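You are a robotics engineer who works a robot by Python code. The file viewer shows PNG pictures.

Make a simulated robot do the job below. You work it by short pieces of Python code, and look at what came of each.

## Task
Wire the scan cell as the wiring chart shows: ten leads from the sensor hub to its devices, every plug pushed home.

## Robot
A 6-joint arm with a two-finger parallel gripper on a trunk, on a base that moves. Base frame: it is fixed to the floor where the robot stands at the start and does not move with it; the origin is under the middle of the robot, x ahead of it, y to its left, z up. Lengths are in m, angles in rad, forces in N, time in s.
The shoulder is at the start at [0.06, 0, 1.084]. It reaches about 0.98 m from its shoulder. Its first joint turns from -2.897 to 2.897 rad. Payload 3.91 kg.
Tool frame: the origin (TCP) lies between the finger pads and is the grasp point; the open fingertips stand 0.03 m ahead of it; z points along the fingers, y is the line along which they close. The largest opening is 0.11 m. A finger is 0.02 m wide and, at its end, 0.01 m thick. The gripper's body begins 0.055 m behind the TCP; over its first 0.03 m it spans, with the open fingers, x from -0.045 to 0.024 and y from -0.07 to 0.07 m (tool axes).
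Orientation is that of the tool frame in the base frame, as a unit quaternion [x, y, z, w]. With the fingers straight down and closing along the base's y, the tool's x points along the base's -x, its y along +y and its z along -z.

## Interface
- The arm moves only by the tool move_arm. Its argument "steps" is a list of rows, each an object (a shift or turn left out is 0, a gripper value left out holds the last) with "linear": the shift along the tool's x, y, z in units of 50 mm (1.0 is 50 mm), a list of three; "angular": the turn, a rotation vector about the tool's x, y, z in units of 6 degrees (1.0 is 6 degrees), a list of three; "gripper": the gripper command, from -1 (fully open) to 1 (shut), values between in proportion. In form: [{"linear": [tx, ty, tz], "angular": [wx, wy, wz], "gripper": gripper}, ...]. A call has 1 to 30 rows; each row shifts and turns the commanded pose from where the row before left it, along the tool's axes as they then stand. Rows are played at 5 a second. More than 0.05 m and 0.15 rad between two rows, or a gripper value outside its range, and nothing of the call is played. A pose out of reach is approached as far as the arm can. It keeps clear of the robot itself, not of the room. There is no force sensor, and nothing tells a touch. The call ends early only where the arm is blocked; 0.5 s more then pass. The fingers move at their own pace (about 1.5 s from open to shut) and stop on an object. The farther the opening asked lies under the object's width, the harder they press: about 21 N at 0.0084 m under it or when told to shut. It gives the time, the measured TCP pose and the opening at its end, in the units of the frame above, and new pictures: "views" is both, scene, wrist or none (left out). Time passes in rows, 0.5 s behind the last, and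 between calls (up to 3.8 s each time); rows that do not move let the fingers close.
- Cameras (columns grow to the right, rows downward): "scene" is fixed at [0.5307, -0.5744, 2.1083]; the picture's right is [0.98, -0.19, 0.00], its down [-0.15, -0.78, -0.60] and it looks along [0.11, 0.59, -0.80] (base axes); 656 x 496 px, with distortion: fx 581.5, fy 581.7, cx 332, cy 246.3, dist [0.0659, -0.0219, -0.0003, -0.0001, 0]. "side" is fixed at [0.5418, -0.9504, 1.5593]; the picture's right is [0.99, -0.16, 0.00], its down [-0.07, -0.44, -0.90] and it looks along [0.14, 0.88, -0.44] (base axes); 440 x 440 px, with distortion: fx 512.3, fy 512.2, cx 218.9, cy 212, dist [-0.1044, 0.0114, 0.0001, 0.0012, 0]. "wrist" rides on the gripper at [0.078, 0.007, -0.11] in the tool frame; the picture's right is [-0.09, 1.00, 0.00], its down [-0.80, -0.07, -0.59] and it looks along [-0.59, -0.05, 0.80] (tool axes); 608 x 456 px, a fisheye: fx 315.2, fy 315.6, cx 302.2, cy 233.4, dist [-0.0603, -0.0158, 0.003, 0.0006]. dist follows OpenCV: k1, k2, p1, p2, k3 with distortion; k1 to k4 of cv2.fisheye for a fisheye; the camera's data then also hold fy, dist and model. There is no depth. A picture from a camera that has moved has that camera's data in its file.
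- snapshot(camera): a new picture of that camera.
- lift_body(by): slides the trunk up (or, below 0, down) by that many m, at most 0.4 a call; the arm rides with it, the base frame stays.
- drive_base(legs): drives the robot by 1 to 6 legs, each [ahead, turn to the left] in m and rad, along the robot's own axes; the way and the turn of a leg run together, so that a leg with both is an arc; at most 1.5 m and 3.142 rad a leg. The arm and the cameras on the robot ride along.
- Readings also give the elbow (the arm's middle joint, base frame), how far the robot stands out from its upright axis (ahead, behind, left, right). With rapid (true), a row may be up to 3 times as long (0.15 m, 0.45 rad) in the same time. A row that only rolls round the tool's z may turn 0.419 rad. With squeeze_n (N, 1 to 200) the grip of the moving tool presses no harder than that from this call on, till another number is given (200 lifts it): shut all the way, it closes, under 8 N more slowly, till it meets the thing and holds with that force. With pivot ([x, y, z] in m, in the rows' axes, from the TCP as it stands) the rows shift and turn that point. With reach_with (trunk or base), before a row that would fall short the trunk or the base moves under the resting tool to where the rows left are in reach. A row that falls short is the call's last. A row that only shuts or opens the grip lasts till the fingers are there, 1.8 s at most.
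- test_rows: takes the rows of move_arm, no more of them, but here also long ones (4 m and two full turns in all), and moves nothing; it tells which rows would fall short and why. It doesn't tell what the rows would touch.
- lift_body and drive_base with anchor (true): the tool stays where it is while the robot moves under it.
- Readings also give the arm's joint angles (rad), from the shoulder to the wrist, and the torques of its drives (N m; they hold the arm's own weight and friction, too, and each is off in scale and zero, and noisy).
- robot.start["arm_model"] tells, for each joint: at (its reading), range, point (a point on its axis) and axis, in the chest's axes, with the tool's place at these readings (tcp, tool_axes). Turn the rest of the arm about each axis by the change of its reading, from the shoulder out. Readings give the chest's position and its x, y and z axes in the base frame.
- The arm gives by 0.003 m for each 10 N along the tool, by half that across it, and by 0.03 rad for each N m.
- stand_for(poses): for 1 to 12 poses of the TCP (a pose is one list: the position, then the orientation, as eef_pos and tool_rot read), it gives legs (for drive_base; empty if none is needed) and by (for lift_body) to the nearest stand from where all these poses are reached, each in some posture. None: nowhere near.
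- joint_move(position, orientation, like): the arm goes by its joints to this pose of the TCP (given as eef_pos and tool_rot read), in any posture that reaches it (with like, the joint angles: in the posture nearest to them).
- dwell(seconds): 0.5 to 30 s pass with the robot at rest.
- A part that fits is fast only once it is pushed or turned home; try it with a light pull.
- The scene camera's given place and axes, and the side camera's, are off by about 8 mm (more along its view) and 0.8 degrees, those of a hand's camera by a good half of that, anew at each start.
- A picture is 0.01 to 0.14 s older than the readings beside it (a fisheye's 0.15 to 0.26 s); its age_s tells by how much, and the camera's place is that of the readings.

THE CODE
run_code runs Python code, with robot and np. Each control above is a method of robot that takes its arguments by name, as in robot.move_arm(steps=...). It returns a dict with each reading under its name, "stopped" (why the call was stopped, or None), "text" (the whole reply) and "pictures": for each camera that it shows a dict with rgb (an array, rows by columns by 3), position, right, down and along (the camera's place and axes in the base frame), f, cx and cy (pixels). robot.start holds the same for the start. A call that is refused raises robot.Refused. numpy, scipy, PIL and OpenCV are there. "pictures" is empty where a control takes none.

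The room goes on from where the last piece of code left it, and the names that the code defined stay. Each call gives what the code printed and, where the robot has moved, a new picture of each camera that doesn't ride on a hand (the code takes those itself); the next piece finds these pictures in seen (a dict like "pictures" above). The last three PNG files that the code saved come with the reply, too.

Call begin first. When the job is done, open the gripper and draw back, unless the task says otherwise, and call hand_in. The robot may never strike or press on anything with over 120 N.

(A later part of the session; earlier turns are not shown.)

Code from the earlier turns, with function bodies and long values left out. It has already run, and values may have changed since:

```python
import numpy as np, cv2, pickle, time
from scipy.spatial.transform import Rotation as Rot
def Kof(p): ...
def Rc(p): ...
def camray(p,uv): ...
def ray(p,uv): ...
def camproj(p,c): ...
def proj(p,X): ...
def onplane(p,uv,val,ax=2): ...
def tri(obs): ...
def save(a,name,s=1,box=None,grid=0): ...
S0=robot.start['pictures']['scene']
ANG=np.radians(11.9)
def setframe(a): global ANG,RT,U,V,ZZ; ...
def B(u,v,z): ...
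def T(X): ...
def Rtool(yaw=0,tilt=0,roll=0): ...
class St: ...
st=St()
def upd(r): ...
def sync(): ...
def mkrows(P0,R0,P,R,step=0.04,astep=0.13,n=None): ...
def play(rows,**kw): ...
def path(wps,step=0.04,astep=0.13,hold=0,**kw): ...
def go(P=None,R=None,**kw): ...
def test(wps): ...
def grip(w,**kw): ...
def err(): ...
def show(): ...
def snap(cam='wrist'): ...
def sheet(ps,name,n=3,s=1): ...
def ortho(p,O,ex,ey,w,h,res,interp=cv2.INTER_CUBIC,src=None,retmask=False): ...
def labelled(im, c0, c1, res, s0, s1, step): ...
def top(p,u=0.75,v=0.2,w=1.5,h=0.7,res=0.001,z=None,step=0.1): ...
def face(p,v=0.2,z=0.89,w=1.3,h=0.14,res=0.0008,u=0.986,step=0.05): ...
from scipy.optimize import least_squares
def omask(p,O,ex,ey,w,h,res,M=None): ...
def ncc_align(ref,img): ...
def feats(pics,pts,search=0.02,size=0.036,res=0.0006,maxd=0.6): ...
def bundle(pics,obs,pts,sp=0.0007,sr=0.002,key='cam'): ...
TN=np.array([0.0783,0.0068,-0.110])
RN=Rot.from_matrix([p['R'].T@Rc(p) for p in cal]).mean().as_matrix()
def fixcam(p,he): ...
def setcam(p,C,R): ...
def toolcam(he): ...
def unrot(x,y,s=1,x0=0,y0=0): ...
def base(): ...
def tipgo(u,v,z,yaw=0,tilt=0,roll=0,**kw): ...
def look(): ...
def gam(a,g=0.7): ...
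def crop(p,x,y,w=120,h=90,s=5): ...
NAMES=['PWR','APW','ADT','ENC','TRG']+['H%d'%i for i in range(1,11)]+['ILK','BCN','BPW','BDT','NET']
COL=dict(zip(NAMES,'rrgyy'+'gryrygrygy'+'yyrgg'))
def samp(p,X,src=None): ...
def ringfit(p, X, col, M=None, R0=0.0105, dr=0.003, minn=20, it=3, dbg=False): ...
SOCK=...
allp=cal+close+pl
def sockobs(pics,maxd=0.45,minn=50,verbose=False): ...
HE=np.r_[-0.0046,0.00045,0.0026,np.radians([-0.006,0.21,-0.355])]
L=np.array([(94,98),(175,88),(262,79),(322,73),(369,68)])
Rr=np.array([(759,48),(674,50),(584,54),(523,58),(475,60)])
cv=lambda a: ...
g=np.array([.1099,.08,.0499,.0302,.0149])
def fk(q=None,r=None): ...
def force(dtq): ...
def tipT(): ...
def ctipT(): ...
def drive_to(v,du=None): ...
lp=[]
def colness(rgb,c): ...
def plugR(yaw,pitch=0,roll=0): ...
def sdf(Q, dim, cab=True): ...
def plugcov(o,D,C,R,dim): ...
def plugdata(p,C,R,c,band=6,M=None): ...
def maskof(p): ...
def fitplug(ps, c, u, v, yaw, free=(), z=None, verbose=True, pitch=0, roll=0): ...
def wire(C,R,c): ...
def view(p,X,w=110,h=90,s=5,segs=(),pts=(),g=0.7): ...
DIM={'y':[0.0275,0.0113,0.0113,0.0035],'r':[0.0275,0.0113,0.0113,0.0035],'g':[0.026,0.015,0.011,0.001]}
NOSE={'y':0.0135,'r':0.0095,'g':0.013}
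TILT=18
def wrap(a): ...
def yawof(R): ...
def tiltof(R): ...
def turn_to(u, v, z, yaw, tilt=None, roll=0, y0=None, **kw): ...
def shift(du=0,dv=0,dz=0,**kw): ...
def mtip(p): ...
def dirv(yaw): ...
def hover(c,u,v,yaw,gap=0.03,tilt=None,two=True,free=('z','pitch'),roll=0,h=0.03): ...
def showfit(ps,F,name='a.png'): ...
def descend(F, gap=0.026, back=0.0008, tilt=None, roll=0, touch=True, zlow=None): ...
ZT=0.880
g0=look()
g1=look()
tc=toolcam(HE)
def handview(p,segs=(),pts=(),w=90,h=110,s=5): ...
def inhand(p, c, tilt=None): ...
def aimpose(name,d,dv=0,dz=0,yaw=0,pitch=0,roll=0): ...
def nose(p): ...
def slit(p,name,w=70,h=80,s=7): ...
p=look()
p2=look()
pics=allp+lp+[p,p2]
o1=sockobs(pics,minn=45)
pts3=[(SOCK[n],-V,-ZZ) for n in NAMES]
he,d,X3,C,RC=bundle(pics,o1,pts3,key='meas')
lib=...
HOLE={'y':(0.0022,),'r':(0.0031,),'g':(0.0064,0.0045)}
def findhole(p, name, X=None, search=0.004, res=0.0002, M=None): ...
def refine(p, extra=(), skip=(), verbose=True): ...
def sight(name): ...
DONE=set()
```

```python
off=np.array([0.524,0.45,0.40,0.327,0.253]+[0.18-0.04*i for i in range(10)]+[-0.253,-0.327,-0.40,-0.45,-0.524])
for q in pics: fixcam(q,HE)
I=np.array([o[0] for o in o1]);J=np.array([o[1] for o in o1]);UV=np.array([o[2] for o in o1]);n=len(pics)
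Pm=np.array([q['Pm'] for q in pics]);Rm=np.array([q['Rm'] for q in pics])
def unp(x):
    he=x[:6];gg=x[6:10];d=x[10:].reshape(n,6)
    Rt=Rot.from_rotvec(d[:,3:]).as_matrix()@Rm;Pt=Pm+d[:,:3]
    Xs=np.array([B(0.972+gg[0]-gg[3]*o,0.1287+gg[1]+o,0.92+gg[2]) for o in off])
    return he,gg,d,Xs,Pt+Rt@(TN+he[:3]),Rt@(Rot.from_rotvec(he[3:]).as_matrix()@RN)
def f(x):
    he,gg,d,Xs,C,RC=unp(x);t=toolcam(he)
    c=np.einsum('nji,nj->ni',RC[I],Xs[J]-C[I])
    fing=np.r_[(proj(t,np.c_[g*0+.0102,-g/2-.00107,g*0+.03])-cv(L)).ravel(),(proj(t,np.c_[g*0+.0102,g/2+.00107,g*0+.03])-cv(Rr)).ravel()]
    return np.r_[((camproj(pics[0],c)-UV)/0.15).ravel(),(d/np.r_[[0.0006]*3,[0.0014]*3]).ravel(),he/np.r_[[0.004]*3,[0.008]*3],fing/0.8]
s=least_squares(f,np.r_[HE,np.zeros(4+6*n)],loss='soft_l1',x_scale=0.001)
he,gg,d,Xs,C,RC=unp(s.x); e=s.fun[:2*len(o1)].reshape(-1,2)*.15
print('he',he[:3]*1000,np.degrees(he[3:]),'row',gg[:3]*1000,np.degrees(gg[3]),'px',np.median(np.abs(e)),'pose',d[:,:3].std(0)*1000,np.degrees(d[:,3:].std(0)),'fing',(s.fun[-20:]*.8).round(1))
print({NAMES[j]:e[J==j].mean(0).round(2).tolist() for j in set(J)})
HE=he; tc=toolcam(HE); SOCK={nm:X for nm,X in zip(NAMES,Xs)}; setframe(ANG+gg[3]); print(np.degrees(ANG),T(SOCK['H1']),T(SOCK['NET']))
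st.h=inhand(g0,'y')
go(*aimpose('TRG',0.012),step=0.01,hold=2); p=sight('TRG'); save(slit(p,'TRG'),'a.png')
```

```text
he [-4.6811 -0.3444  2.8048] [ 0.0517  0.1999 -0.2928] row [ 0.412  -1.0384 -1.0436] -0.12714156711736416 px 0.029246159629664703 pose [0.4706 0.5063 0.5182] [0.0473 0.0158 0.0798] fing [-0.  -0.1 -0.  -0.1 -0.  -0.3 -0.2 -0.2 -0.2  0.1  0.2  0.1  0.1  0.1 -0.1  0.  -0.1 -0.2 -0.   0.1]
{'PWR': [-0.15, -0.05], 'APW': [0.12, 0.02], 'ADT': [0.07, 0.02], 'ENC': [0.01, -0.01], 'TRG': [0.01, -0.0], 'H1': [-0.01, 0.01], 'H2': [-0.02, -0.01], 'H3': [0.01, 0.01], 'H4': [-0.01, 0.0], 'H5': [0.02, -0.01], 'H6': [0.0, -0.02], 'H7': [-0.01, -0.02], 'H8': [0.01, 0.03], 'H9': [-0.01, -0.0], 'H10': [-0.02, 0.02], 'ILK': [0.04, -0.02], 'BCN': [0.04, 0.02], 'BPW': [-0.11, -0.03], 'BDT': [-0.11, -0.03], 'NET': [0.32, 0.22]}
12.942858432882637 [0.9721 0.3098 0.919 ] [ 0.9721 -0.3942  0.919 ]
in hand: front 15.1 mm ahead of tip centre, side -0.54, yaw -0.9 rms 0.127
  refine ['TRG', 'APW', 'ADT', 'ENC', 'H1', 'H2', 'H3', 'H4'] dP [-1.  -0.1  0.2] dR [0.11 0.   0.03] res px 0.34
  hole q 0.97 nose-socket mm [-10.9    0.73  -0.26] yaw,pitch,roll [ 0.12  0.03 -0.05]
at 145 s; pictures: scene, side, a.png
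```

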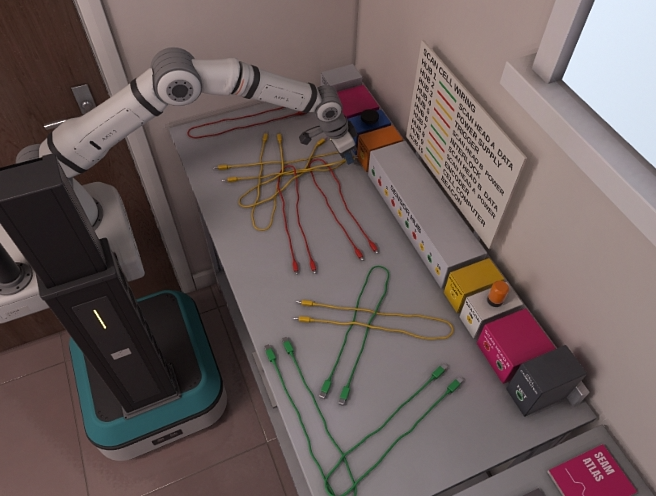

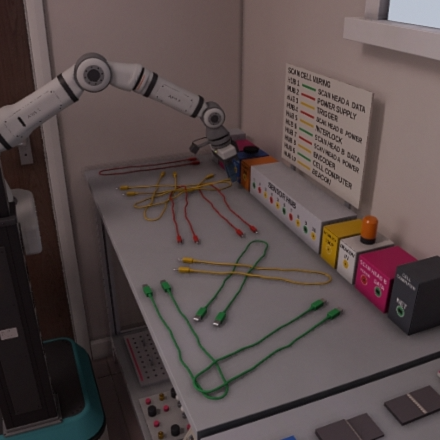

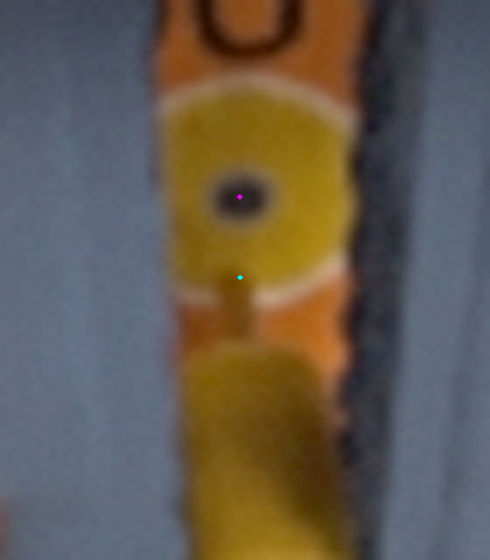

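```python
lib=r'''
def inhand(p,c,tilt=None,dz=0):
    tilt=TILT if tilt is None else tilt
    q=dict(p);q.pop('M',None);R=Rtool(0,tilt);P=B(0.7,0,ZT+dz+0.0003+0.010*np.sin(np.radians(tilt)))-R[:,2]*0.03
    setcam(q,P+R@tc['position'],R@Rc(tc));q['gap']=p['gap']+0.003
    F=fitplug([q],c,0.701,0,0,verbose=False);Cw=T(F['C']);side=Cw[1];Cw[1]=0
    h=dict(c=c,C=R.T@(B(*Cw)-P),R=R.T@plugR(0),tilt=tilt,ref=p)
    print('in hand: front %.1f mm ahead of tip centre, side %.2f, yaw %.1f rms %.3f'%((Cw[0]-0.7)*1000,side*1000,F['yaw'],F['rms']))
    h['N']=h['C']+h['R'][:,0]*NOSE[c]
    return h
def servo(name,ds=(0.010,0.006,0.006,0.006),tol=0.3,dz=0,dv=0,p=None):
    p=sight(name) if p is None else p
    for k,d in enumerate(ds):
        e=p['e']-[0,dv,dz]
        if k>=2 and np.abs(e[1:]).max()<tol: break
        shift(-d-e[0]/1000,-e[1]/1000,-e[2]/1000,step=0.005,hold=1);p=sight(name)
    st.sp=p;return p
def push(name,fmax=12,step=0.0015,over=0.004,first=None):
    # straight in; depth is that of the pin's tip past the face, from the last sighting
    p=st.sp;c=COL[name];u0=T(p['cP'])[0]-p['e'][0]/1000;m0=T(p['Pm'])-p['e']/1000
    shift(u0-0.002-T(st.cP)[0],step=0.003);tq0=st.tq.copy();st.tq0=tq0;st.u0=u0;st.m0=m0
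    return more(name,fmax,step,over)
def more(name,fmax=12,step=0.0015,over=0.004):
    c=COL[name];out=[]
    while True:
        ok=shift(step);dc=T(st.cP)[0]-st.u0;dm=T(st.P)-st.m0;F=force(st.tq-st.tq0)
        out.append('%.1f>%.1f F%.1f,%.1f,%.1f'%(dc*1000,dm[0]*1000,*F))
        if not ok or F[0]>fmax or dc>NOSE[c]+over: break
    print('  '+' | '.join(out));return dc,dm,F
'''
open('lib12.py','w').write(lib); exec(lib)
st.h=inhand(g0,'y')
p=servo('TRG')
push('TRG',fmax=8)
p2=look(); refine(p2); print(T(nose(p2)-SOCK['TRG'])*1000)
sheet([slit(p,'TRG'),slit(p2,'TRG')],'a.png',2)
```

```text
in hand: front 15.1 mm ahead of tip centre, side -0.54, yaw -0.9 rms 0.127
  refine ['TRG', 'APW', 'ADT', 'ENC', 'H1', 'H2', 'H3', 'H4'] dP [-1.  -0.1  0.2] dR [0.11 0.   0.03] res px 0.34
  hole q 0.97 nose-socket mm [-10.9    1.27  -0.26] yaw,pitch,roll [ 0.12  0.03 -0.05]
  refine ['TRG', 'APW', 'ADT', 'ENC', 'H1', 'H2', 'H3', 'H4'] dP [-1.   1.2 -0.1] dR [0.09 0.   0.11] res px 0.35
  hole q 0.97 nose-socket mm [-10.76   1.32  -0.09] yaw,pitch,roll [ 0.12  0.1  -0.1 ]
  refine ['TRG', 'ENC', 'H1', 'H2', 'H3', 'H4'] dP [-2.6  1.1 -0. ] dR [0.01 0.01 0.  ] res px 0.38
  hole q 0.96 nose-socket mm [-9.2  -0.23  0.41] yaw,pitch,roll [ 0.1  -0.02 -0.06]
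  refine ['TRG', 'ADT', 'ENC', 'H1', 'H2', 'H3', 'H4'] dP [-2.5 -0.1  0.5] dR [0.03 0.   0.12] res px 0.5
  hole q 0.93 nose-socket mm [-4.79 -1.37  0.11] yaw,pitch,roll [ 0.1  -0.03 -0.07]
  refine ['TRG', 'ADT', 'ENC', 'H1', 'H2', 'H3', 'H4'] dP [ 0.2 -1.6 -0.4] dR [0.09 0.   0.04] res px 0.24
  hole q 0.94 nose-socket mm [-4.12 -0.3  -1.1 ] yaw,pitch,roll [ 0.1   0.08 -0.11]
  -0.5>0.2 F0.4,-0.3,0.2 | 1.0>-0.2 F0.3,-0.1,0.7 | 2.5>1.1 F1.2,-1.5,-1.1 | 4.0>2.7 F1.9,-0.7,-1.9 | 5.5>3.0 F2.5,0.2,-1.8 | 7.0>4.2 F4.0,-0.3,-1.6 | 8.5>6.6 F3.8,-0.9,-2.3 | 10.0>7.1 F5.1,1.1,-1.3 | 11.5>8.2 F7.6,0.6,-3.4 | 13.0>9.8 F10.1,-0.1,-3.3
  refine ['ADT', 'ENC', 'H1', 'H2', 'H3', 'H4'] dP [-0.1  0.1 -0.3] dR [ 0.01  0.   -0.02] res px 0.06
[8.6817 0.0844 0.1525]
at 153 s; pictures: scene, side, a.png
```

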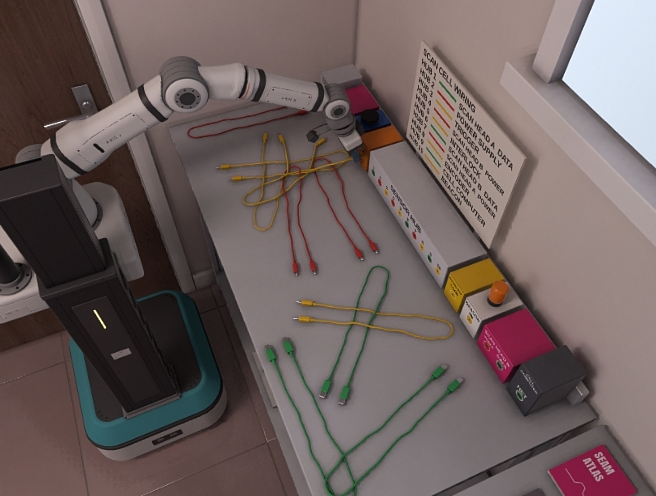

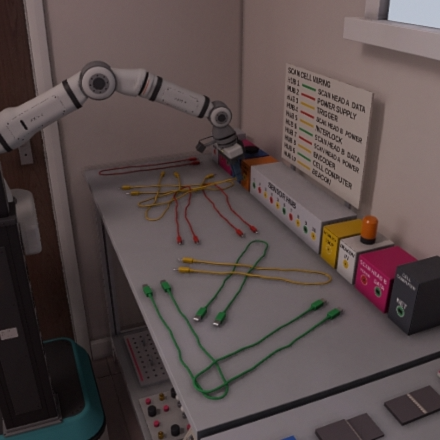

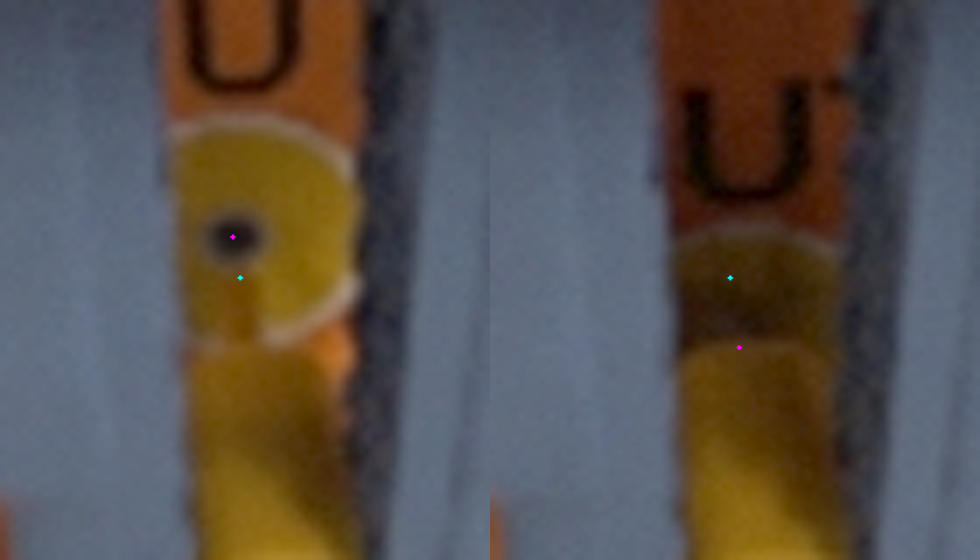

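```python
more('TRG',fmax=20,step=0.001,over=0.008)
p3=look(); refine(p3); print(T(nose(p3)-SOCK['TRG'])*1000); show()
sheet([handview(g0),handview(p3)],'a.png',2)
```

```text
14.0>9.9 F10.4,-0.3,-3.3 | 15.0>12.1 F7.9,0.5,-2.5 | 16.0>13.0 F8.4,0.1,-2.5 | 17.0>13.0 F8.1,0.0,-2.4 | 18.0>13.3 F10.9,-0.4,-2.4 | 19.0>13.4 F13.0,-0.9,-1.6 | 20.0>13.5 F15.9,-0.4,-2.2 | 21.0>14.6 F17.8,-0.8,-2.9 | 22.0>14.6 F18.6,0.7,-3.0
  refine ['ADT', 'ENC', 'H1', 'H2', 'H3', 'H4'] dP [-0.1 -0.7 -0.4] dR [ 0.01  0.   -0.02] res px 0.05
[13.1443  0.1886 -0.0812]
t 157.2 TCP(T) [0.9488 0.3844 0.9464] err mm [-7.2  2.   1.3] deg [-0.12  0.87  0.17] gap 0.011 q [ 1.686  1.03   0.     0.963  0.042  0.853 -0.134] tq [ -2.72 -26.79  -0.3  -13.32   0.51  -4.18  -0.01]
at 157 s; pictures: scene, side, a.png
```

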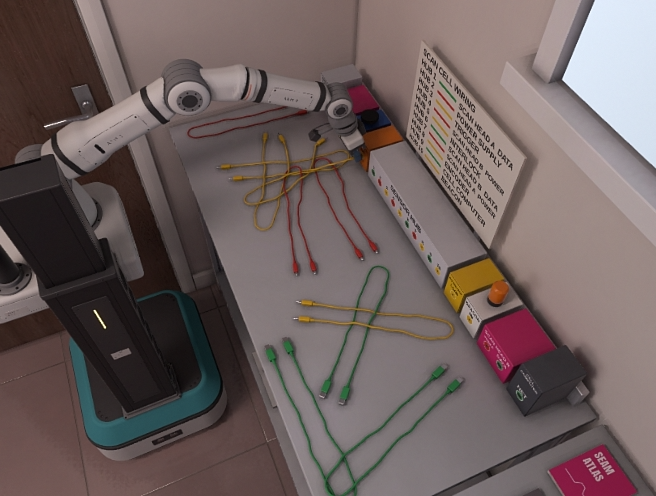

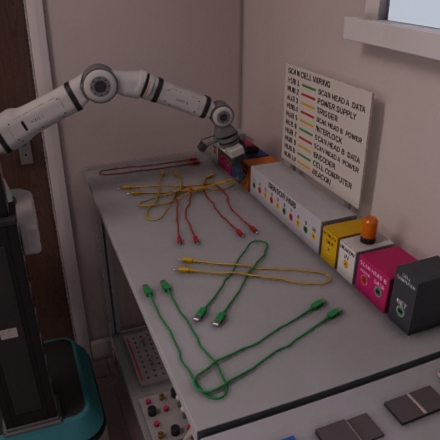

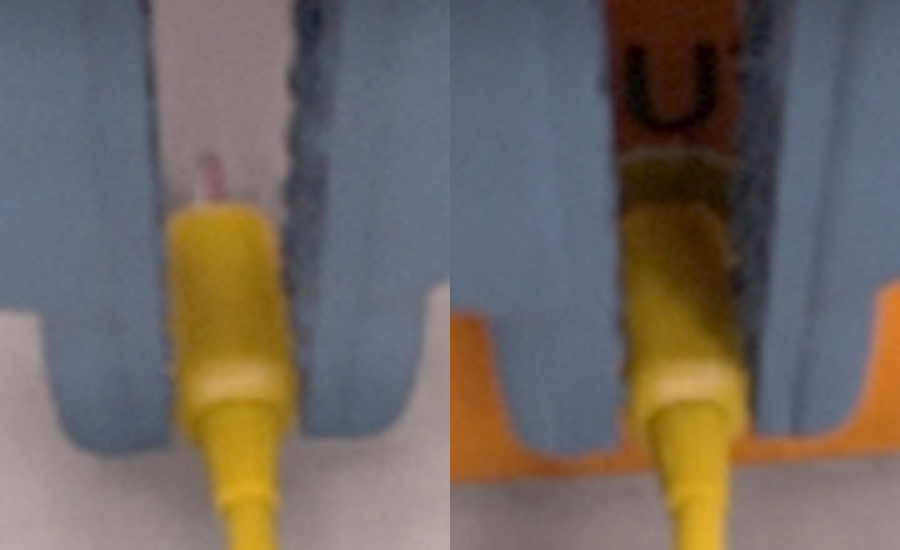

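```python
out=[]
for k in range(14):
    shift(-0.001 if k>1 else -0.002); F=force(st.tq-st.tq0); out.append('%.1f>%.1f F%.1f'%((T(st.cP)[0]-st.u0)*1000,(T(st.P)-st.m0)[0]*1000,F[0]))
    if F[0]<-3.5: break
print(' | '.join(out))
p4=look(); refine(p4); print(T(nose(p4)-SOCK['TRG'])*1000)
shift(0.002); 
grip(0.022); shift(-0.004,0,0.03,step=0.01)
DONE.add('TRG')
grip(0.09)
tipgo(0.925,0.37,0.945,45,20,hold=2); pa=look(); refine(pa)
tipgo(0.935,0.383,0.955,0,5,hold=2); pb=look(); refine(pb)
Cs=SOCK['TRG']
sheet([view(q,Cs-U*0.012,w=130,h=110,s=5,segs=wire(Cs,plugR(0),'y')[:12]) for q in (pa,pb)]+[view(q,Cs-U*0.012,w=130,h=110,s=5) for q in (pa,pb)],'a.png',2)
```

```text
20.0>14.6 F16.3 | 18.0>14.5 F11.4 | 17.0>14.4 F8.9 | 16.0>14.4 F5.2 | 15.0>14.3 F2.8 | 14.0>14.2 F3.1 | 13.0>12.3 F0.4 | 12.0>12.3 F-1.6 | 11.0>12.1 F-8.4
  refine ['ADT', 'ENC', 'H1', 'H2', 'H3', 'H4'] dP [ 0.4  0.1 -0.1] dR [ 0.02 -0.    0.02] res px 0.11
[13.1279  0.2281 -0.0516]
  refine ['ENC', 'H1', 'H2'] dP [-0.3 -1.1 -0.3] dR [-0.05  0.01  0.02] res px 0.18
  refine ['APW', 'ADT', 'H3'] dP [ 1.   0.2 -1. ] dR [-0.17  0.    0.25] res px 0.41
at 168 s; pictures: scene, side, a.png
```

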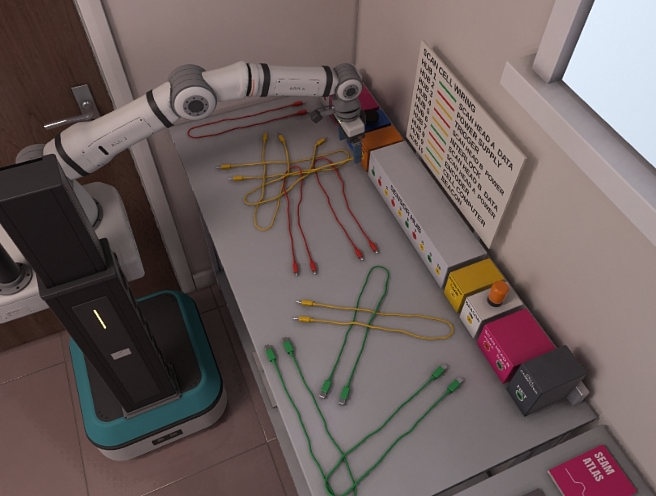

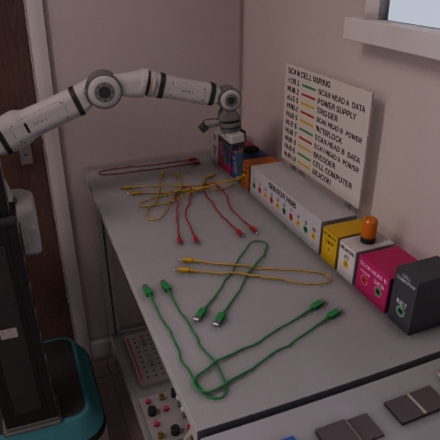

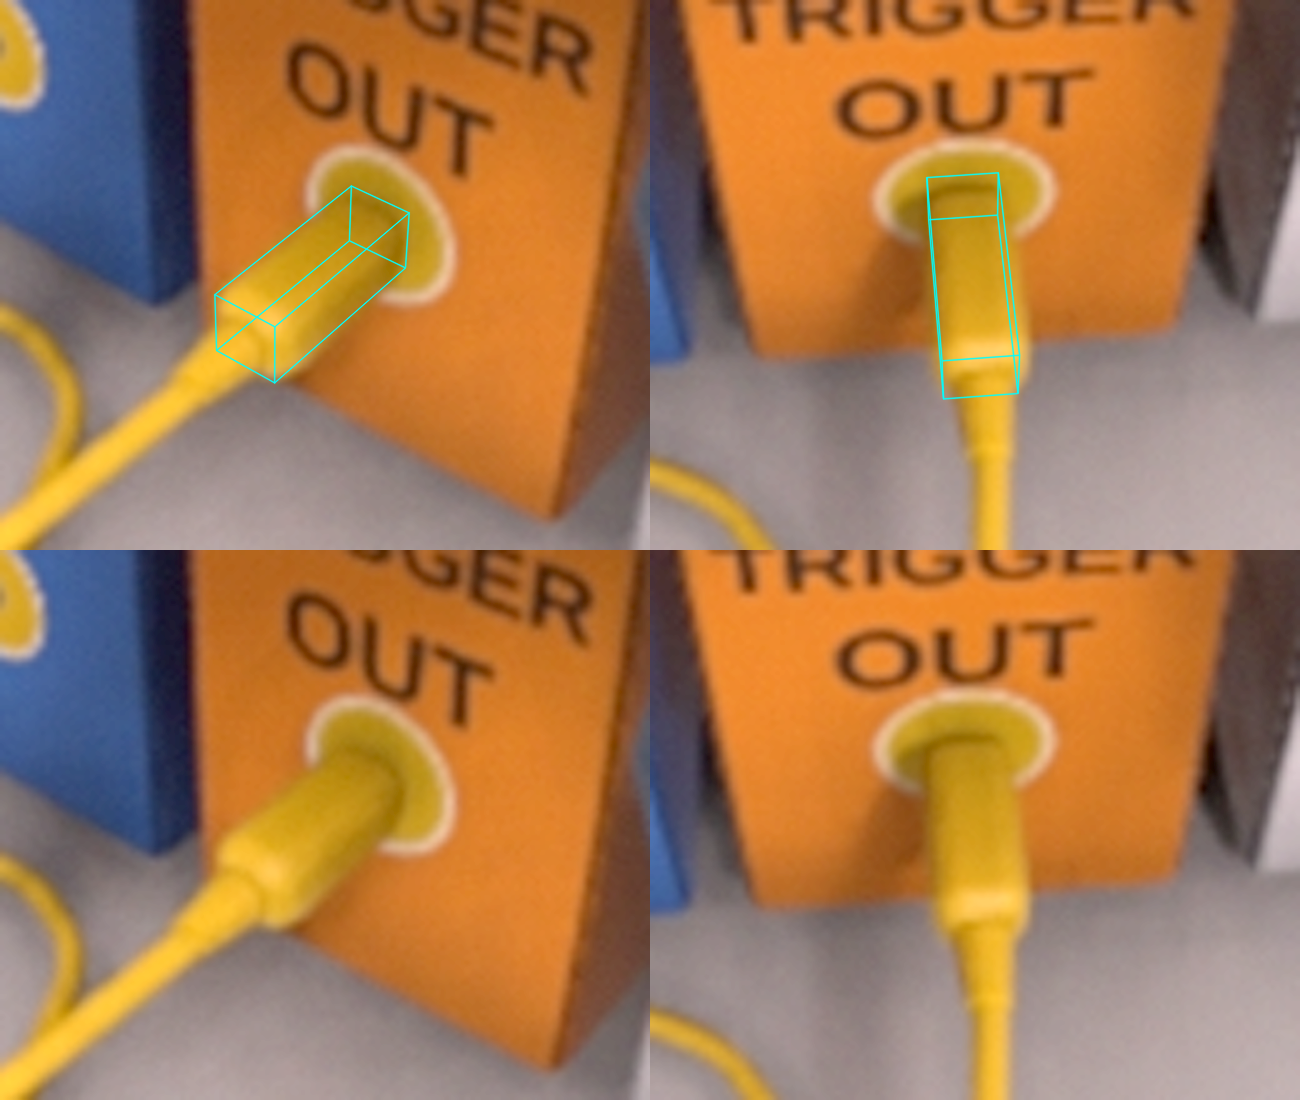

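```python
lib=r'''
def pick(c,u,v,yaw,gap=None,tilt=None,roll=0,doit=True,h=0.03):
    tilt=TILT if tilt is None else tilt
    if abs(st.gap-0.05)>0.003: grip(0.05)
    turn_to(u,v,ZT+h,yaw,tilt,roll,hold=2);p=look();st.hp=[p]
    F=fitplug([p],c,u,v,yaw)
    if np.hypot(F['u']-u,F['v']-v)>0.005 or abs(F['yaw']-yaw)>6:
        turn_to(F['u'],F['v'],ZT+h,F['yaw'],tilt,roll,hold=2);p=look();st.hp=[p];F=fitplug([p],c,F['u'],F['v'],F['yaw'])
    st.F=F;st.im=[view(p,F['C']-F['R'][:,0]*.012,w=112,h=110,s=4,segs=wire(F['C'],F['R'],c))]
    if F['rms']>0.17 or not doit: print('not gripping'); sheet(st.im,'a.png',1); return False
    return grasp(gap,tilt,roll)
def grasp(gap=None,tilt=None,roll=0):
    F=st.F;c=F['c'];tilt=TILT if tilt is None else tilt
    descend(F,gap=DIM[c][1]+0.014 if gap is None else gap,tilt=tilt,roll=roll,back=0.0003)
    grip(DIM[c][1]+0.004);grip(0.0);upd(robot.dwell(seconds=0.5));g0=look();print('gap',st.gap,'tip',mtip(g0))
    st.h=inhand(g0,c,tilt);st.g0=g0
    shift(dz=0.04,step=0.015,hold=1);g1=look()
    st.im+=[handsegs(g0),handsegs(g1)];sheet(st.im,'a.png',len(st.im))
    return abs(st.gap-DIM[c][1])<0.0015
def handsegs(p):
    h=st.h;q=dict(tc);q['rgb']=p['rgb']
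    im=view(q,np.array([-0.008,0,0.028]),64,88,5,pts=[(h['N'],(0,255,255))]) if h['c']!='g' else view(q,np.array([-0.008,0,0.028]),64,88,5,segs=[s for s in wire(h['C'],h['R'],'g')[12:] if min((s[0]-h['C'])@h['R'][:,2],(s[1]-h['C'])@h['R'][:,2])>0])
    return im
def sheet(ps,name,n=3,s=1):
    ims=[np.rot90(p['rgb'],2) if isinstance(p,dict) else p for p in ps];rows=[]
    for i in range(0,len(ims),n):
        r=ims[i:i+n];hh=max(a.shape[0] for a in r);rows.append(np.hstack([np.pad(a,((0,hh-a.shape[0]),(0,0),(0,0))) for a in r]))
    ww=max(r.shape[1] for r in rows);save(np.vstack([np.pad(r,((0,0),(0,ww-r.shape[1]),(0,0))) for r in rows]),name,s)
def sight(name,verbose=False):
    p=look();Xh,q=findhole(p,name)
    refine(p,[(name,proj(p,Xh))] if q>0.75 else [],verbose=verbose)
    e=T(nose(p)-SOCK[name])*1000;ax=T(p['Rm']@st.h['R'][:,0]);ay=T(p['Rm']@st.h['R'][:,1])
    ang=np.degrees([np.arctan2(ax[1],ax[0]),np.arcsin(ax[2]),np.arcsin(ay[2])])
    print('  q %.2f e'%q,e.round(1),'ang',ang.round(1),end='');p['e']=e;p['q']=q;p['ang']=ang
    return p
def lineup(name,dz=0,dv=0,tol=0.45):
    go(*aimpose(name,0.028,dz=0.004),step=0.02,astep=0.08);go(*aimpose(name,0.014),step=0.008,hold=2);p=sight(name);first=p
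    for k in range(6):
        e=p['e']-[0,dv,dz]
        if k>=2 and np.abs(e[1:]).max()<tol: break
        gn=0.8 if k<2 else 0.6
        shift(max((-0.010 if k==0 else -0.007)-e[0]/1000,0) if k<2 else 0,-gn*e[1]/1000,-gn*e[2]/1000,step=0.003,hold=2);p=sight(name)
    print();st.sp=p;st.im2=[slit(first,name,56,72,6),slit(p,name,56,72,6)];sheet(st.im2,'b.png',2)
    return p
def depth(name):
    p=look();refine(p,skip=[name],verbose=False);e=T(nose(p)-SOCK[name])*1000;return e,p
def seat(name,fmax=19):
    c=COL[name];p=st.sp;st.u0=T(p['cP'])[0]-p['e'][0]/1000;st.m0=T(p['Pm'])-p['e']/1000
    shift(st.u0-0.003-T(st.cP)[0],step=0.002);st.tq0=st.tq.copy()
    out=[]
    while True:
        ok=shift(0.0015);dc=T(st.cP)[0]-st.u0;dm=T(st.P)-st.m0;F=force(st.tq-st.tq0)
        out.append('%.0f>%.1f F%.0f'%(dc*1000,dm[0]*1000,F[0]))
        if not ok or F[0]>fmax or dc>NOSE[c]+0.013 or (F[0]>7 and dm[0]<0.0025): break
    print('  '+' | '.join(out));e,p=depth(name);print('  depth',e.round(2),'F',F.round(1))
    st.im2+=[slit(p,name,56,72,6),handsegs(p)];sheet(st.im2,'b.png',len(st.im2))
    return e[0]>NOSE[c]*1000-1.3
def relax(pull=2.0):
    out=[]
    for k in range(16):
        F=force(st.tq-st.tq0)
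        if F[0]<-pull: break
        shift(-0.002 if F[0]>7 else -0.0008);out.append('%.0f'%force(st.tq-st.tq0)[0])
    print('  easing F',' '.join(out))
def release(name,pull=2.0):
    c=COL[name];relax(pull);e,p=depth(name);print('  depth under pull',e.round(2))
    if e[0]<NOSE[c]*1000-1.5: print('NOT HOME');return False
    shift(0.001);grip(DIM[c][1]+0.011);shift(-0.003,0,0.03,step=0.01);DONE.add(name)
    grip(0.05);v=T(SOCK[name])[1];tipgo(0.93,v,0.958,0,10,hold=2);p=look();refine(p,verbose=False);st.chk[name]=p
    st.im2+=[view(p,SOCK[name]-U*0.012,w=96,h=86,s=5)];sheet(st.im2,'b.png',len(st.im2))
    return True
st.chk={}
def scene():
    p=dict(robot.snapshot(camera='scene')['pictures']['scene']);setcam(p,SC[0],SC[1]);return p
def overview(name='c.png',v=0.15,w=1.3,res=0.001,p=None):
    save(gam(top(scene() if p is None else p,u=0.75,v=v,w=w,h=0.56,res=res,z=ZT+0.005,step=0.05),0.8),name)
'''
open('lib13.py','w').write(lib); exec(lib)
Ro=Rot.from_euler('z',13.07,degrees=True).as_matrix()
cp=[((1041,792),SOCK['NET']),((747,345),SOCK['H1']),((875,542),SOCK['H10']),((939,638),SOCK['BCN']),((649,196),SOCK['PWR']),((575,692),Ro@[0.5657,-0.0838,0.886]),((747,493),Ro@[0.8741,0.0987,.886]),((613,605),Ro@[0.6506,0.0087,.886]),((607,638),Ro@[0.6282,-0.0298,.886]),((620,273),Ro@[0.877,0.5415,.886]),((340,250),Ro@[0.495,0.748,.88])]
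def f(x):
    q=dict(S0);setcam(q,S0['position']+x[:3],Rot.from_rotvec(x[3:]).as_matrix()@Rc(S0))
    return np.r_[(proj(q,np.array([c[1] for c in cp]))-(np.array([c[0] for c in cp])/2-.25)).ravel(),x[:3]/0.02]
s=least_squares(f,np.zeros(6),loss='soft_l1'); print(s.x,s.fun.round(1))
SC=(S0['position']+s.x[:3],Rot.from_rotvec(s.x[3:]).as_matrix()@Rc(S0))
tipgo(0.88,0.48,0.97,0,10,hold=2); p=look()
save(gam(top(p,u=0.8,v=0.45,w=0.45,h=0.3,res=0.0006,z=ZT+0.006,step=0.02)),'a.png')
```

```text
[ 0.0016  0.0023 -0.018  -0.0086 -0.0215  0.0047] [-1.1 -0.1  0.1 -0.   0.3  0.2  0.1  1.   0.8 -0.4 -0.1  0.5  0.1 -0.6  0.2 -0.5  0.5 -1.   0.   0.1 -3.2  1.6  0.1  0.1 -0.9]
at 170 s; pictures: scene, side, a.png
```

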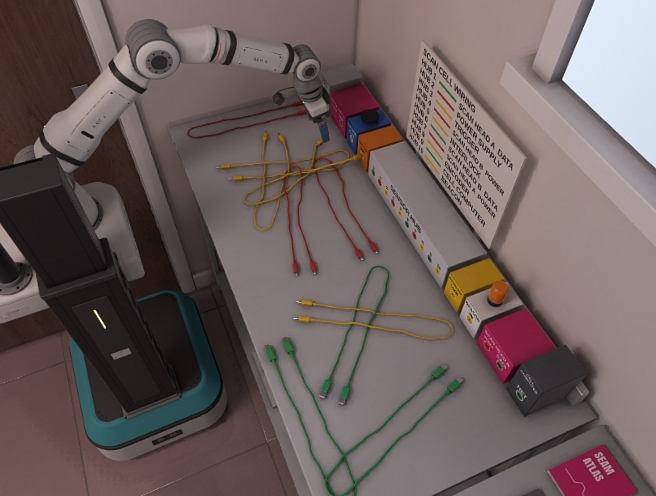

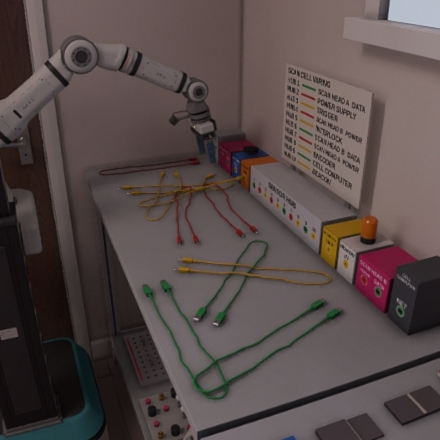

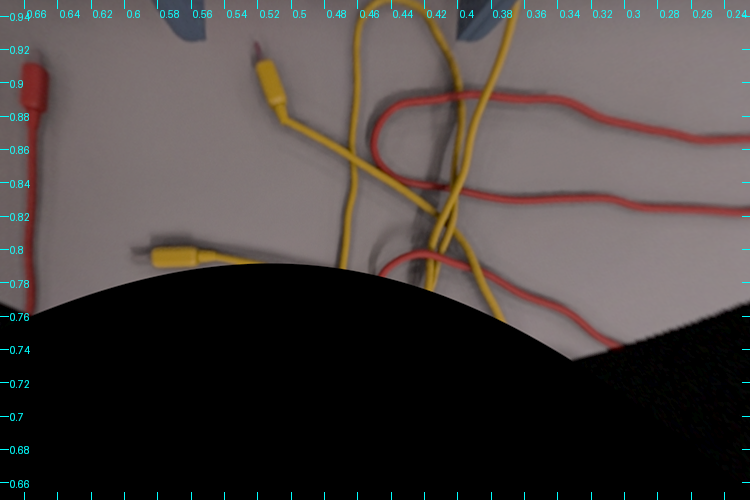

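```python
_upd=upd
def upd(r):
    _upd(r); st.log.append({k:r[k] for k in('joint angles','joint torques','chest axes','chest position','finger_gap','time')}|{'free':getattr(st,'free',True),'P':st.P.copy()}); return r
pick('y',0.90,0.513,20)
```

```text
y {'u': 0.8989, 'v': 0.512, 'yaw': 20.4, 'rms': 0.1148}
  dz 3 meas 0.8891 Fz 0.1;  dz 2 meas 0.8887 Fz 0.6;  dz 1 meas 0.8882 Fz -0.5;  dz 0 meas 0.8861 Fz 0.3;  dz -1 meas 0.8841 Fz -0.3;  dz -2 meas 0.8834 Fz -0.1;  dz -3 meas 0.8831 Fz -0.4;  dz -4 meas 0.8830 Fz -2.6;
gap 0.011 tip [0.8986 0.5113 0.8828]
in hand: front 14.0 mm ahead of tip centre, side -0.55, yaw -0.7 rms 0.130
at 182 s; pictures: scene, side, a.png
```

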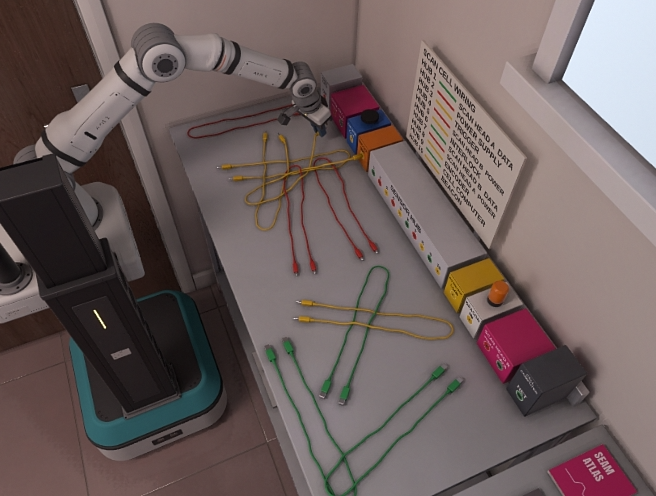

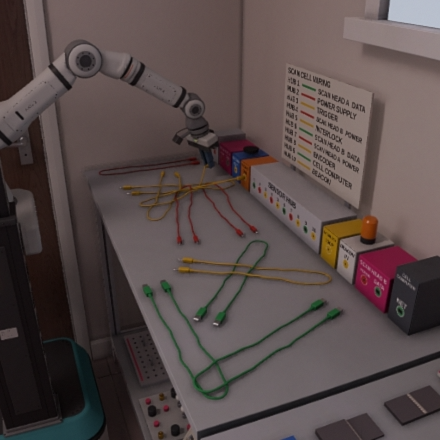

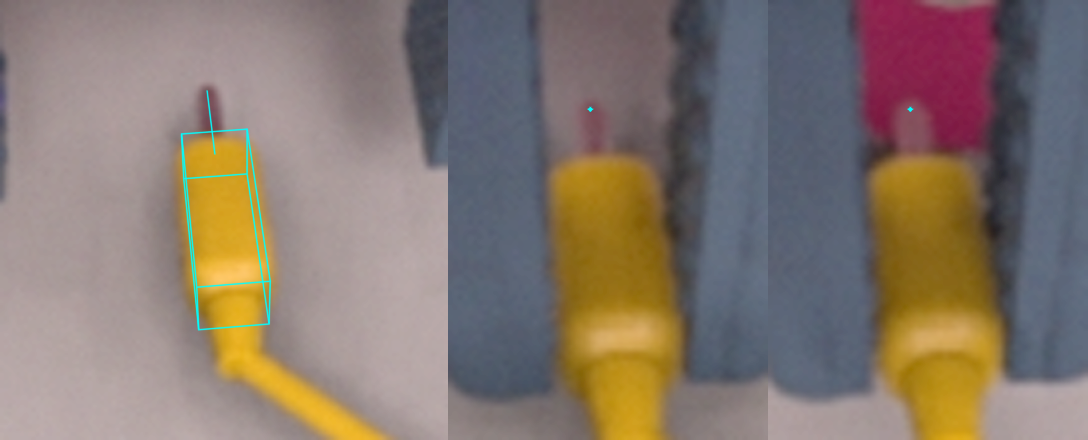

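```python
for a in [(0.87,0.47,0.95,10),(0.87,0.40,0.955,0),(0.87,0.33,0.955,-10),(0.88,0.27,0.95,-10),(0.895,0.23,0.94,0)]:
    turn_to(*a,step=0.02); print(st.tq)
p=lineup('H3'); show()
```

```text
[  0.32 -22.49  -0.26  -7.48   0.12  -0.36  -0.02]
[ -0.41 -23.3   -0.26  -7.27   0.04  -0.35   0.02]
[  0.05 -24.02  -0.36  -8.01   0.1   -0.21  -0.04]
[  0.36 -25.22  -0.17  -7.94  -0.03  -0.4    0.04]
[  0.32 -25.7   -0.08  -8.28   0.01  -0.43   0.01]
  q 0.99 e [-14.3  -0.4  -2.6] ang [-0.  -0.1 -0.1]  q 0.98 e [-9.7  1.   1.1] ang [-0.  -0.  -0.2]  q 0.98 e [-6.6  0.7 -0.5] ang [-0.1 -0.1 -0.2]  q 0.97 e [-6.3 -0.5  0.3] ang [-0.1 -0.1 -0.2]  q 0.98 e [-6.9  0.7  0.1] ang [-0.  -0.1 -0.1]  q 0.98 e [-6.8 -0.  -0.4] ang [-0.  -0.1 -0.2]
t 193.4 TCP(T) [0.9284 0.231  0.946 ] err mm [ 0.   2.3 -0.5] deg [-0.17  0.08 -0.07] gap 0.011 q [ 1.901  1.061  0.     0.899  0.122  0.887 -0.389] tq [  0.24 -27.94  -0.19  -8.33   0.1   -0.35  -0.01]
at 193 s; pictures: scene, side, b.png
```

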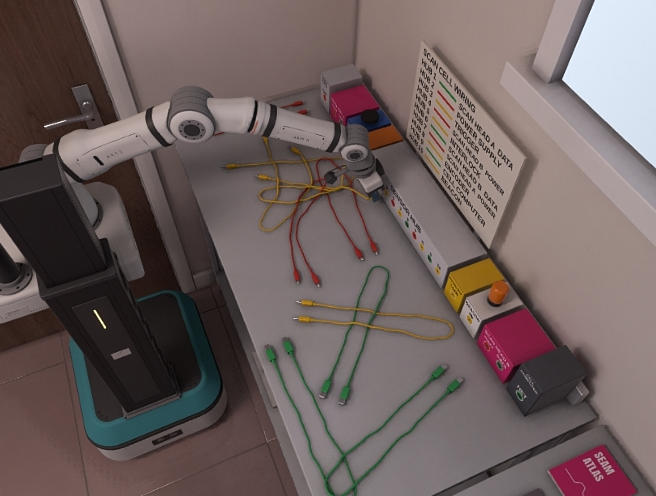

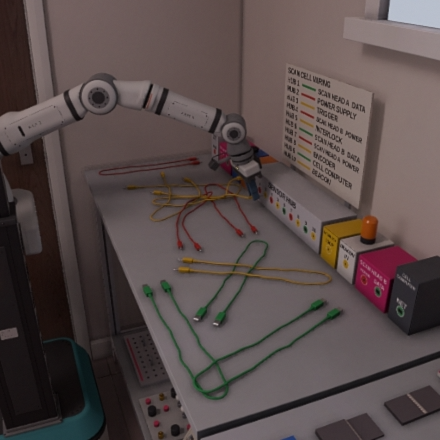

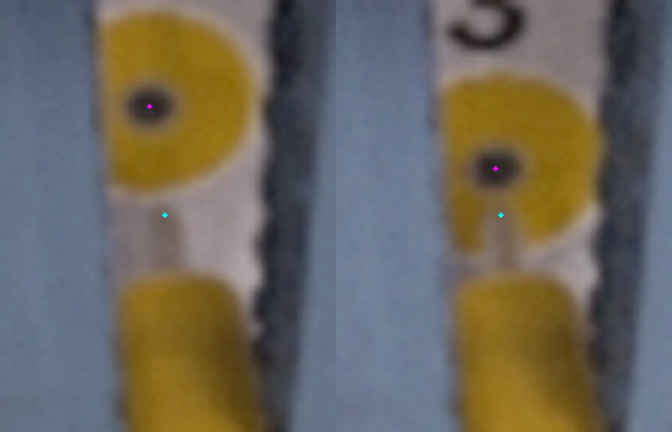

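```python
st.free=False
if seat('H3') and release('H3'):
    st.free=True
    tipgo(0.80,0.33,1.06,0,15,hold=2); p=look(); overview(p=p,v=0.35,w=0.8,res=0.0007)
```

```text
-1>-0.7 F-0 | 0>-0.5 F-1 | 2>-0.1 F-1 | 3>3.1 F1 | 5>3.0 F3 | 6>5.5 F2 | 8>5.8 F3 | 9>6.0 F4 | 11>8.1 F6 | 12>9.6 F8 | 14>10.4 F10 | 15>11.9 F8 | 17>13.1 F8 | 18>13.5 F11 | 20>13.5 F14 | 21>13.6 F18 | 23>14.4 F22
  depth [13.16  0.05 -0.09] F [22.  -1.3 -1.6]
  easing F 15 15 6 5 5 3 -0 -4
  depth under pull [13.36  0.09 -0.19]
at 211 s; pictures: scene, side, b.png, c.png
```

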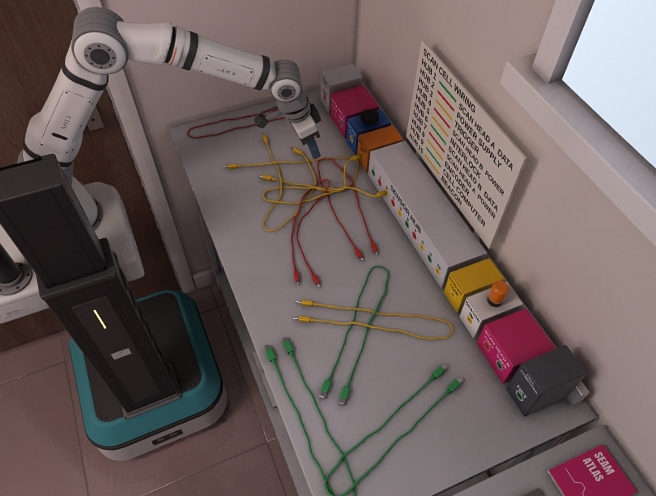

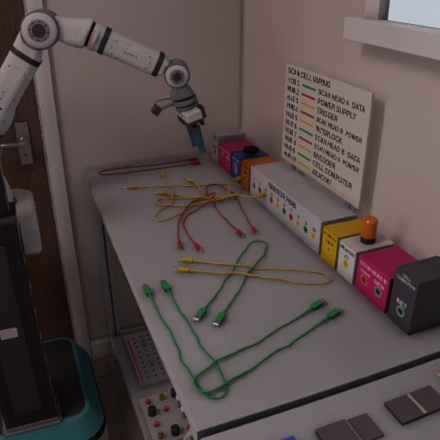

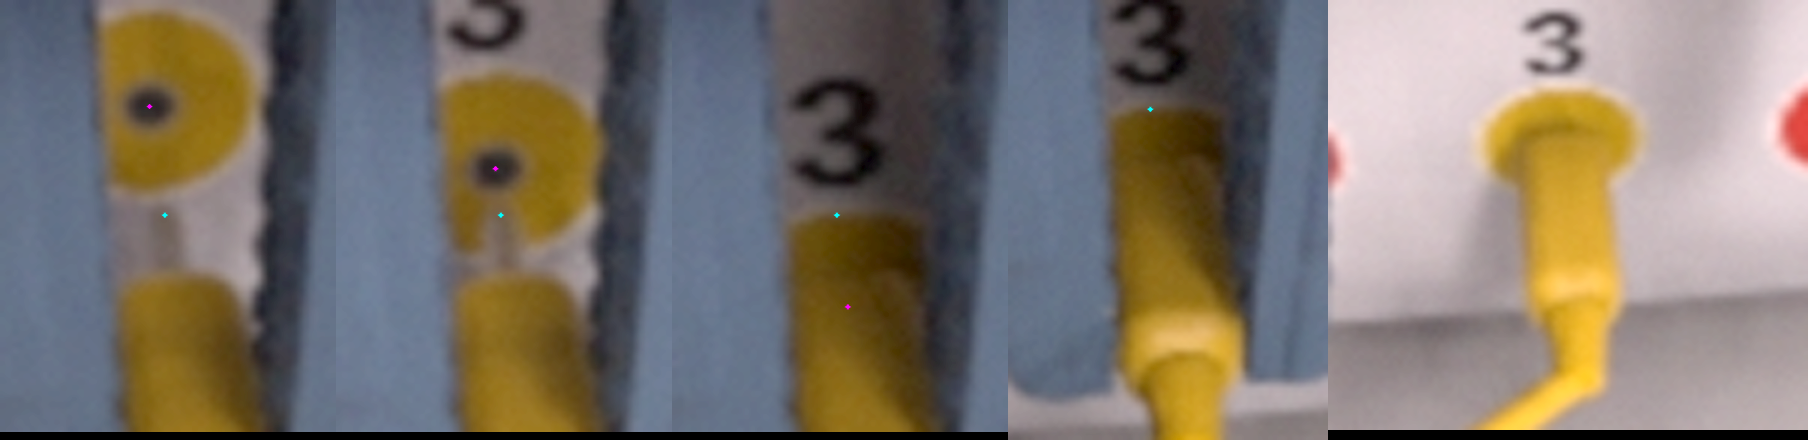

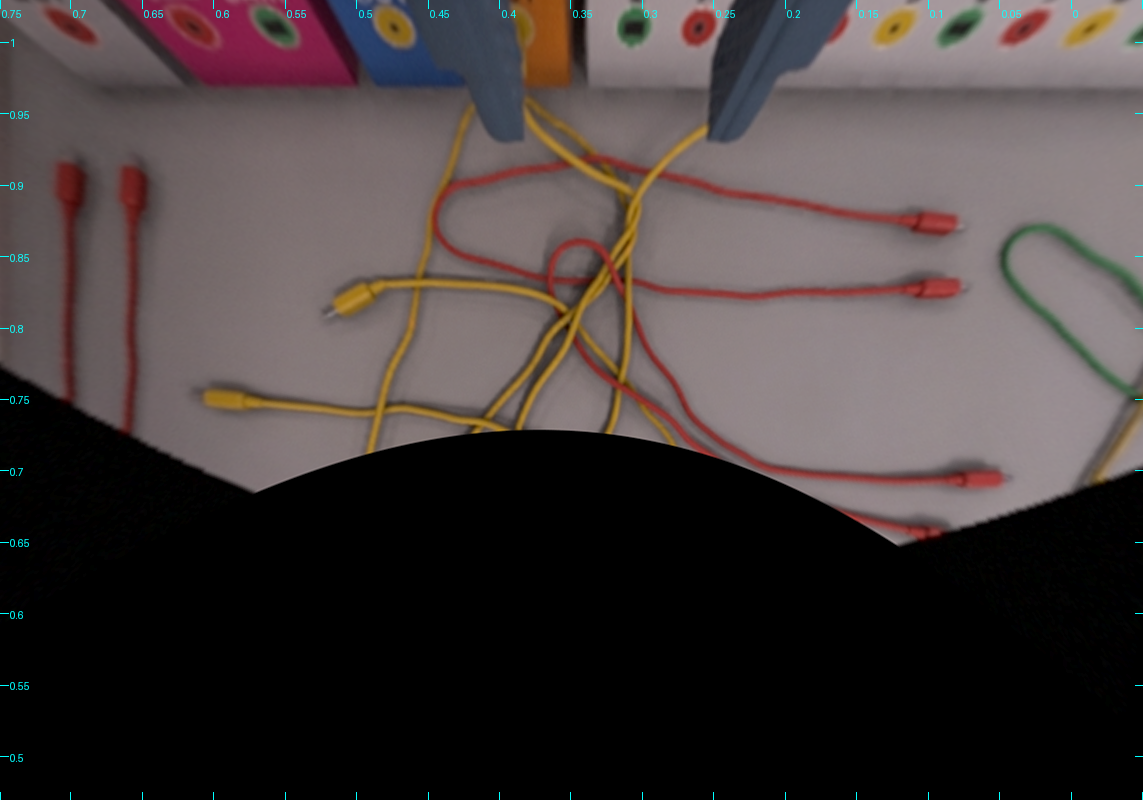

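```python
grip(0.11)
tipgo(0.74,0.35,1.10,0,0,hold=2); p=look(); overview(p=p,v=0.35,w=0.8,res=0.0007)
overview('a.png',v=0.35,w=0.8,res=0.0008)
```

```text
at 214 s; pictures: scene, side, c.png, a.png
```

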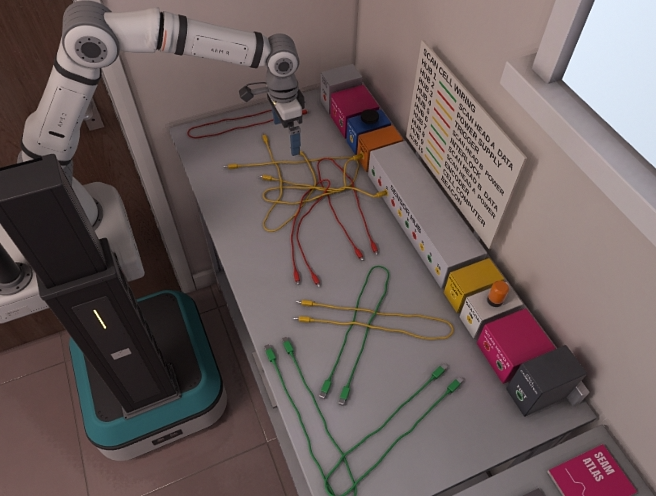

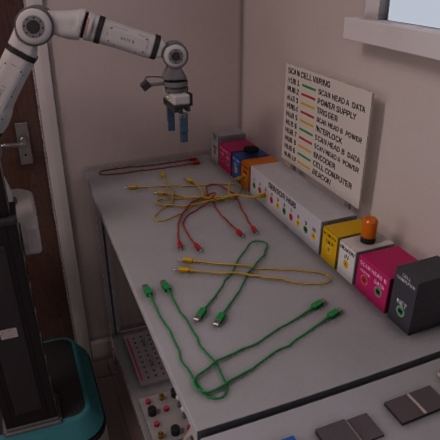

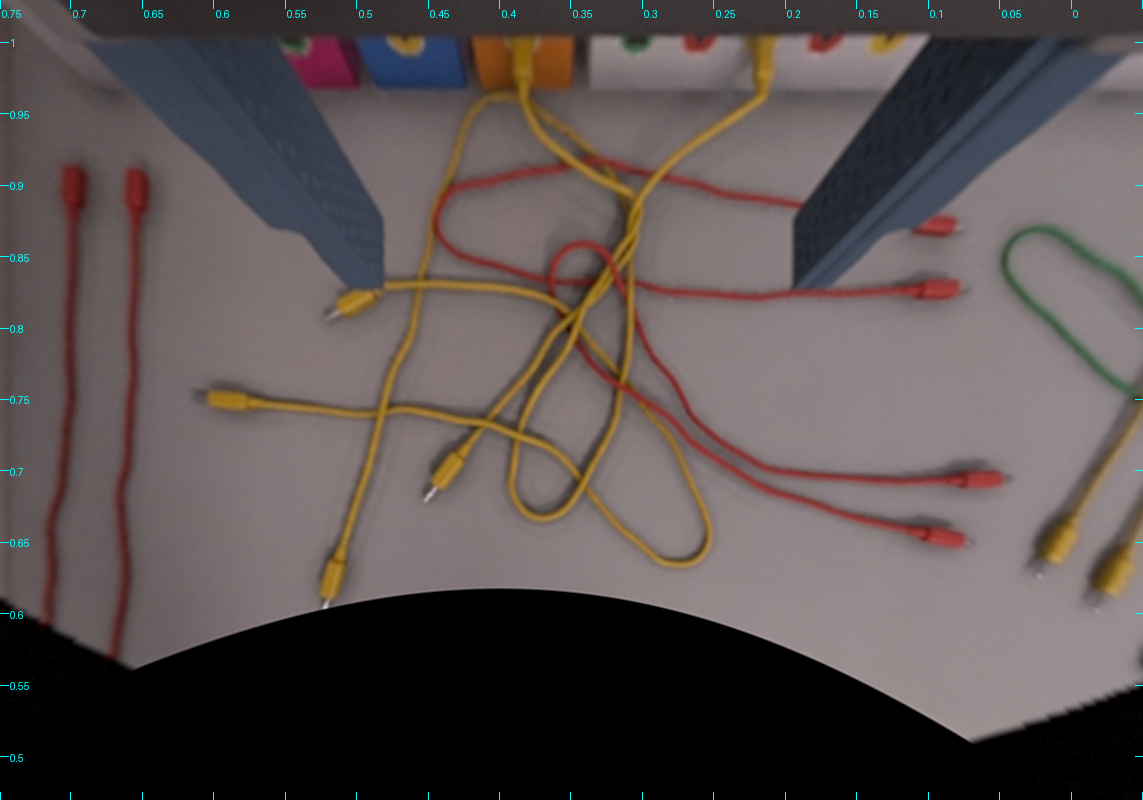

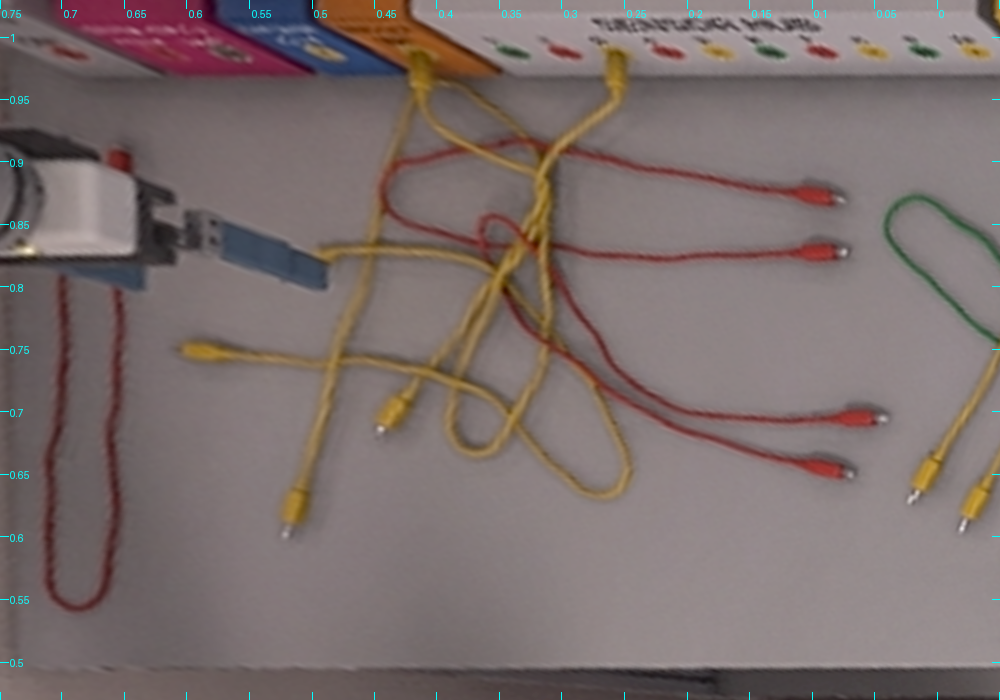

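```python
kp=[]
for a in [(0.885,0.335,0.96,0,0),(0.79,0.35,0.94,0,0),(0.83,0.27,0.95,-90,0)]:
    turn_to(*a,hold=2); kp.append(look())
save(gam(np.hstack([top(kp[0],u=0.85,v=0.335,w=0.14,h=0.2,res=0.00024,z=0.895,step=0.02),top(kp[1],u=0.755,v=0.35,w=0.16,h=0.2,res=0.00024,z=0.887,step=0.02),top(kp[2],u=0.84,v=0.33,w=0.14,h=0.2,res=0.00024,z=0.895,step=0.02)])),'a.png')
```

```text
at 220 s; pictures: scene, side, a.png
```

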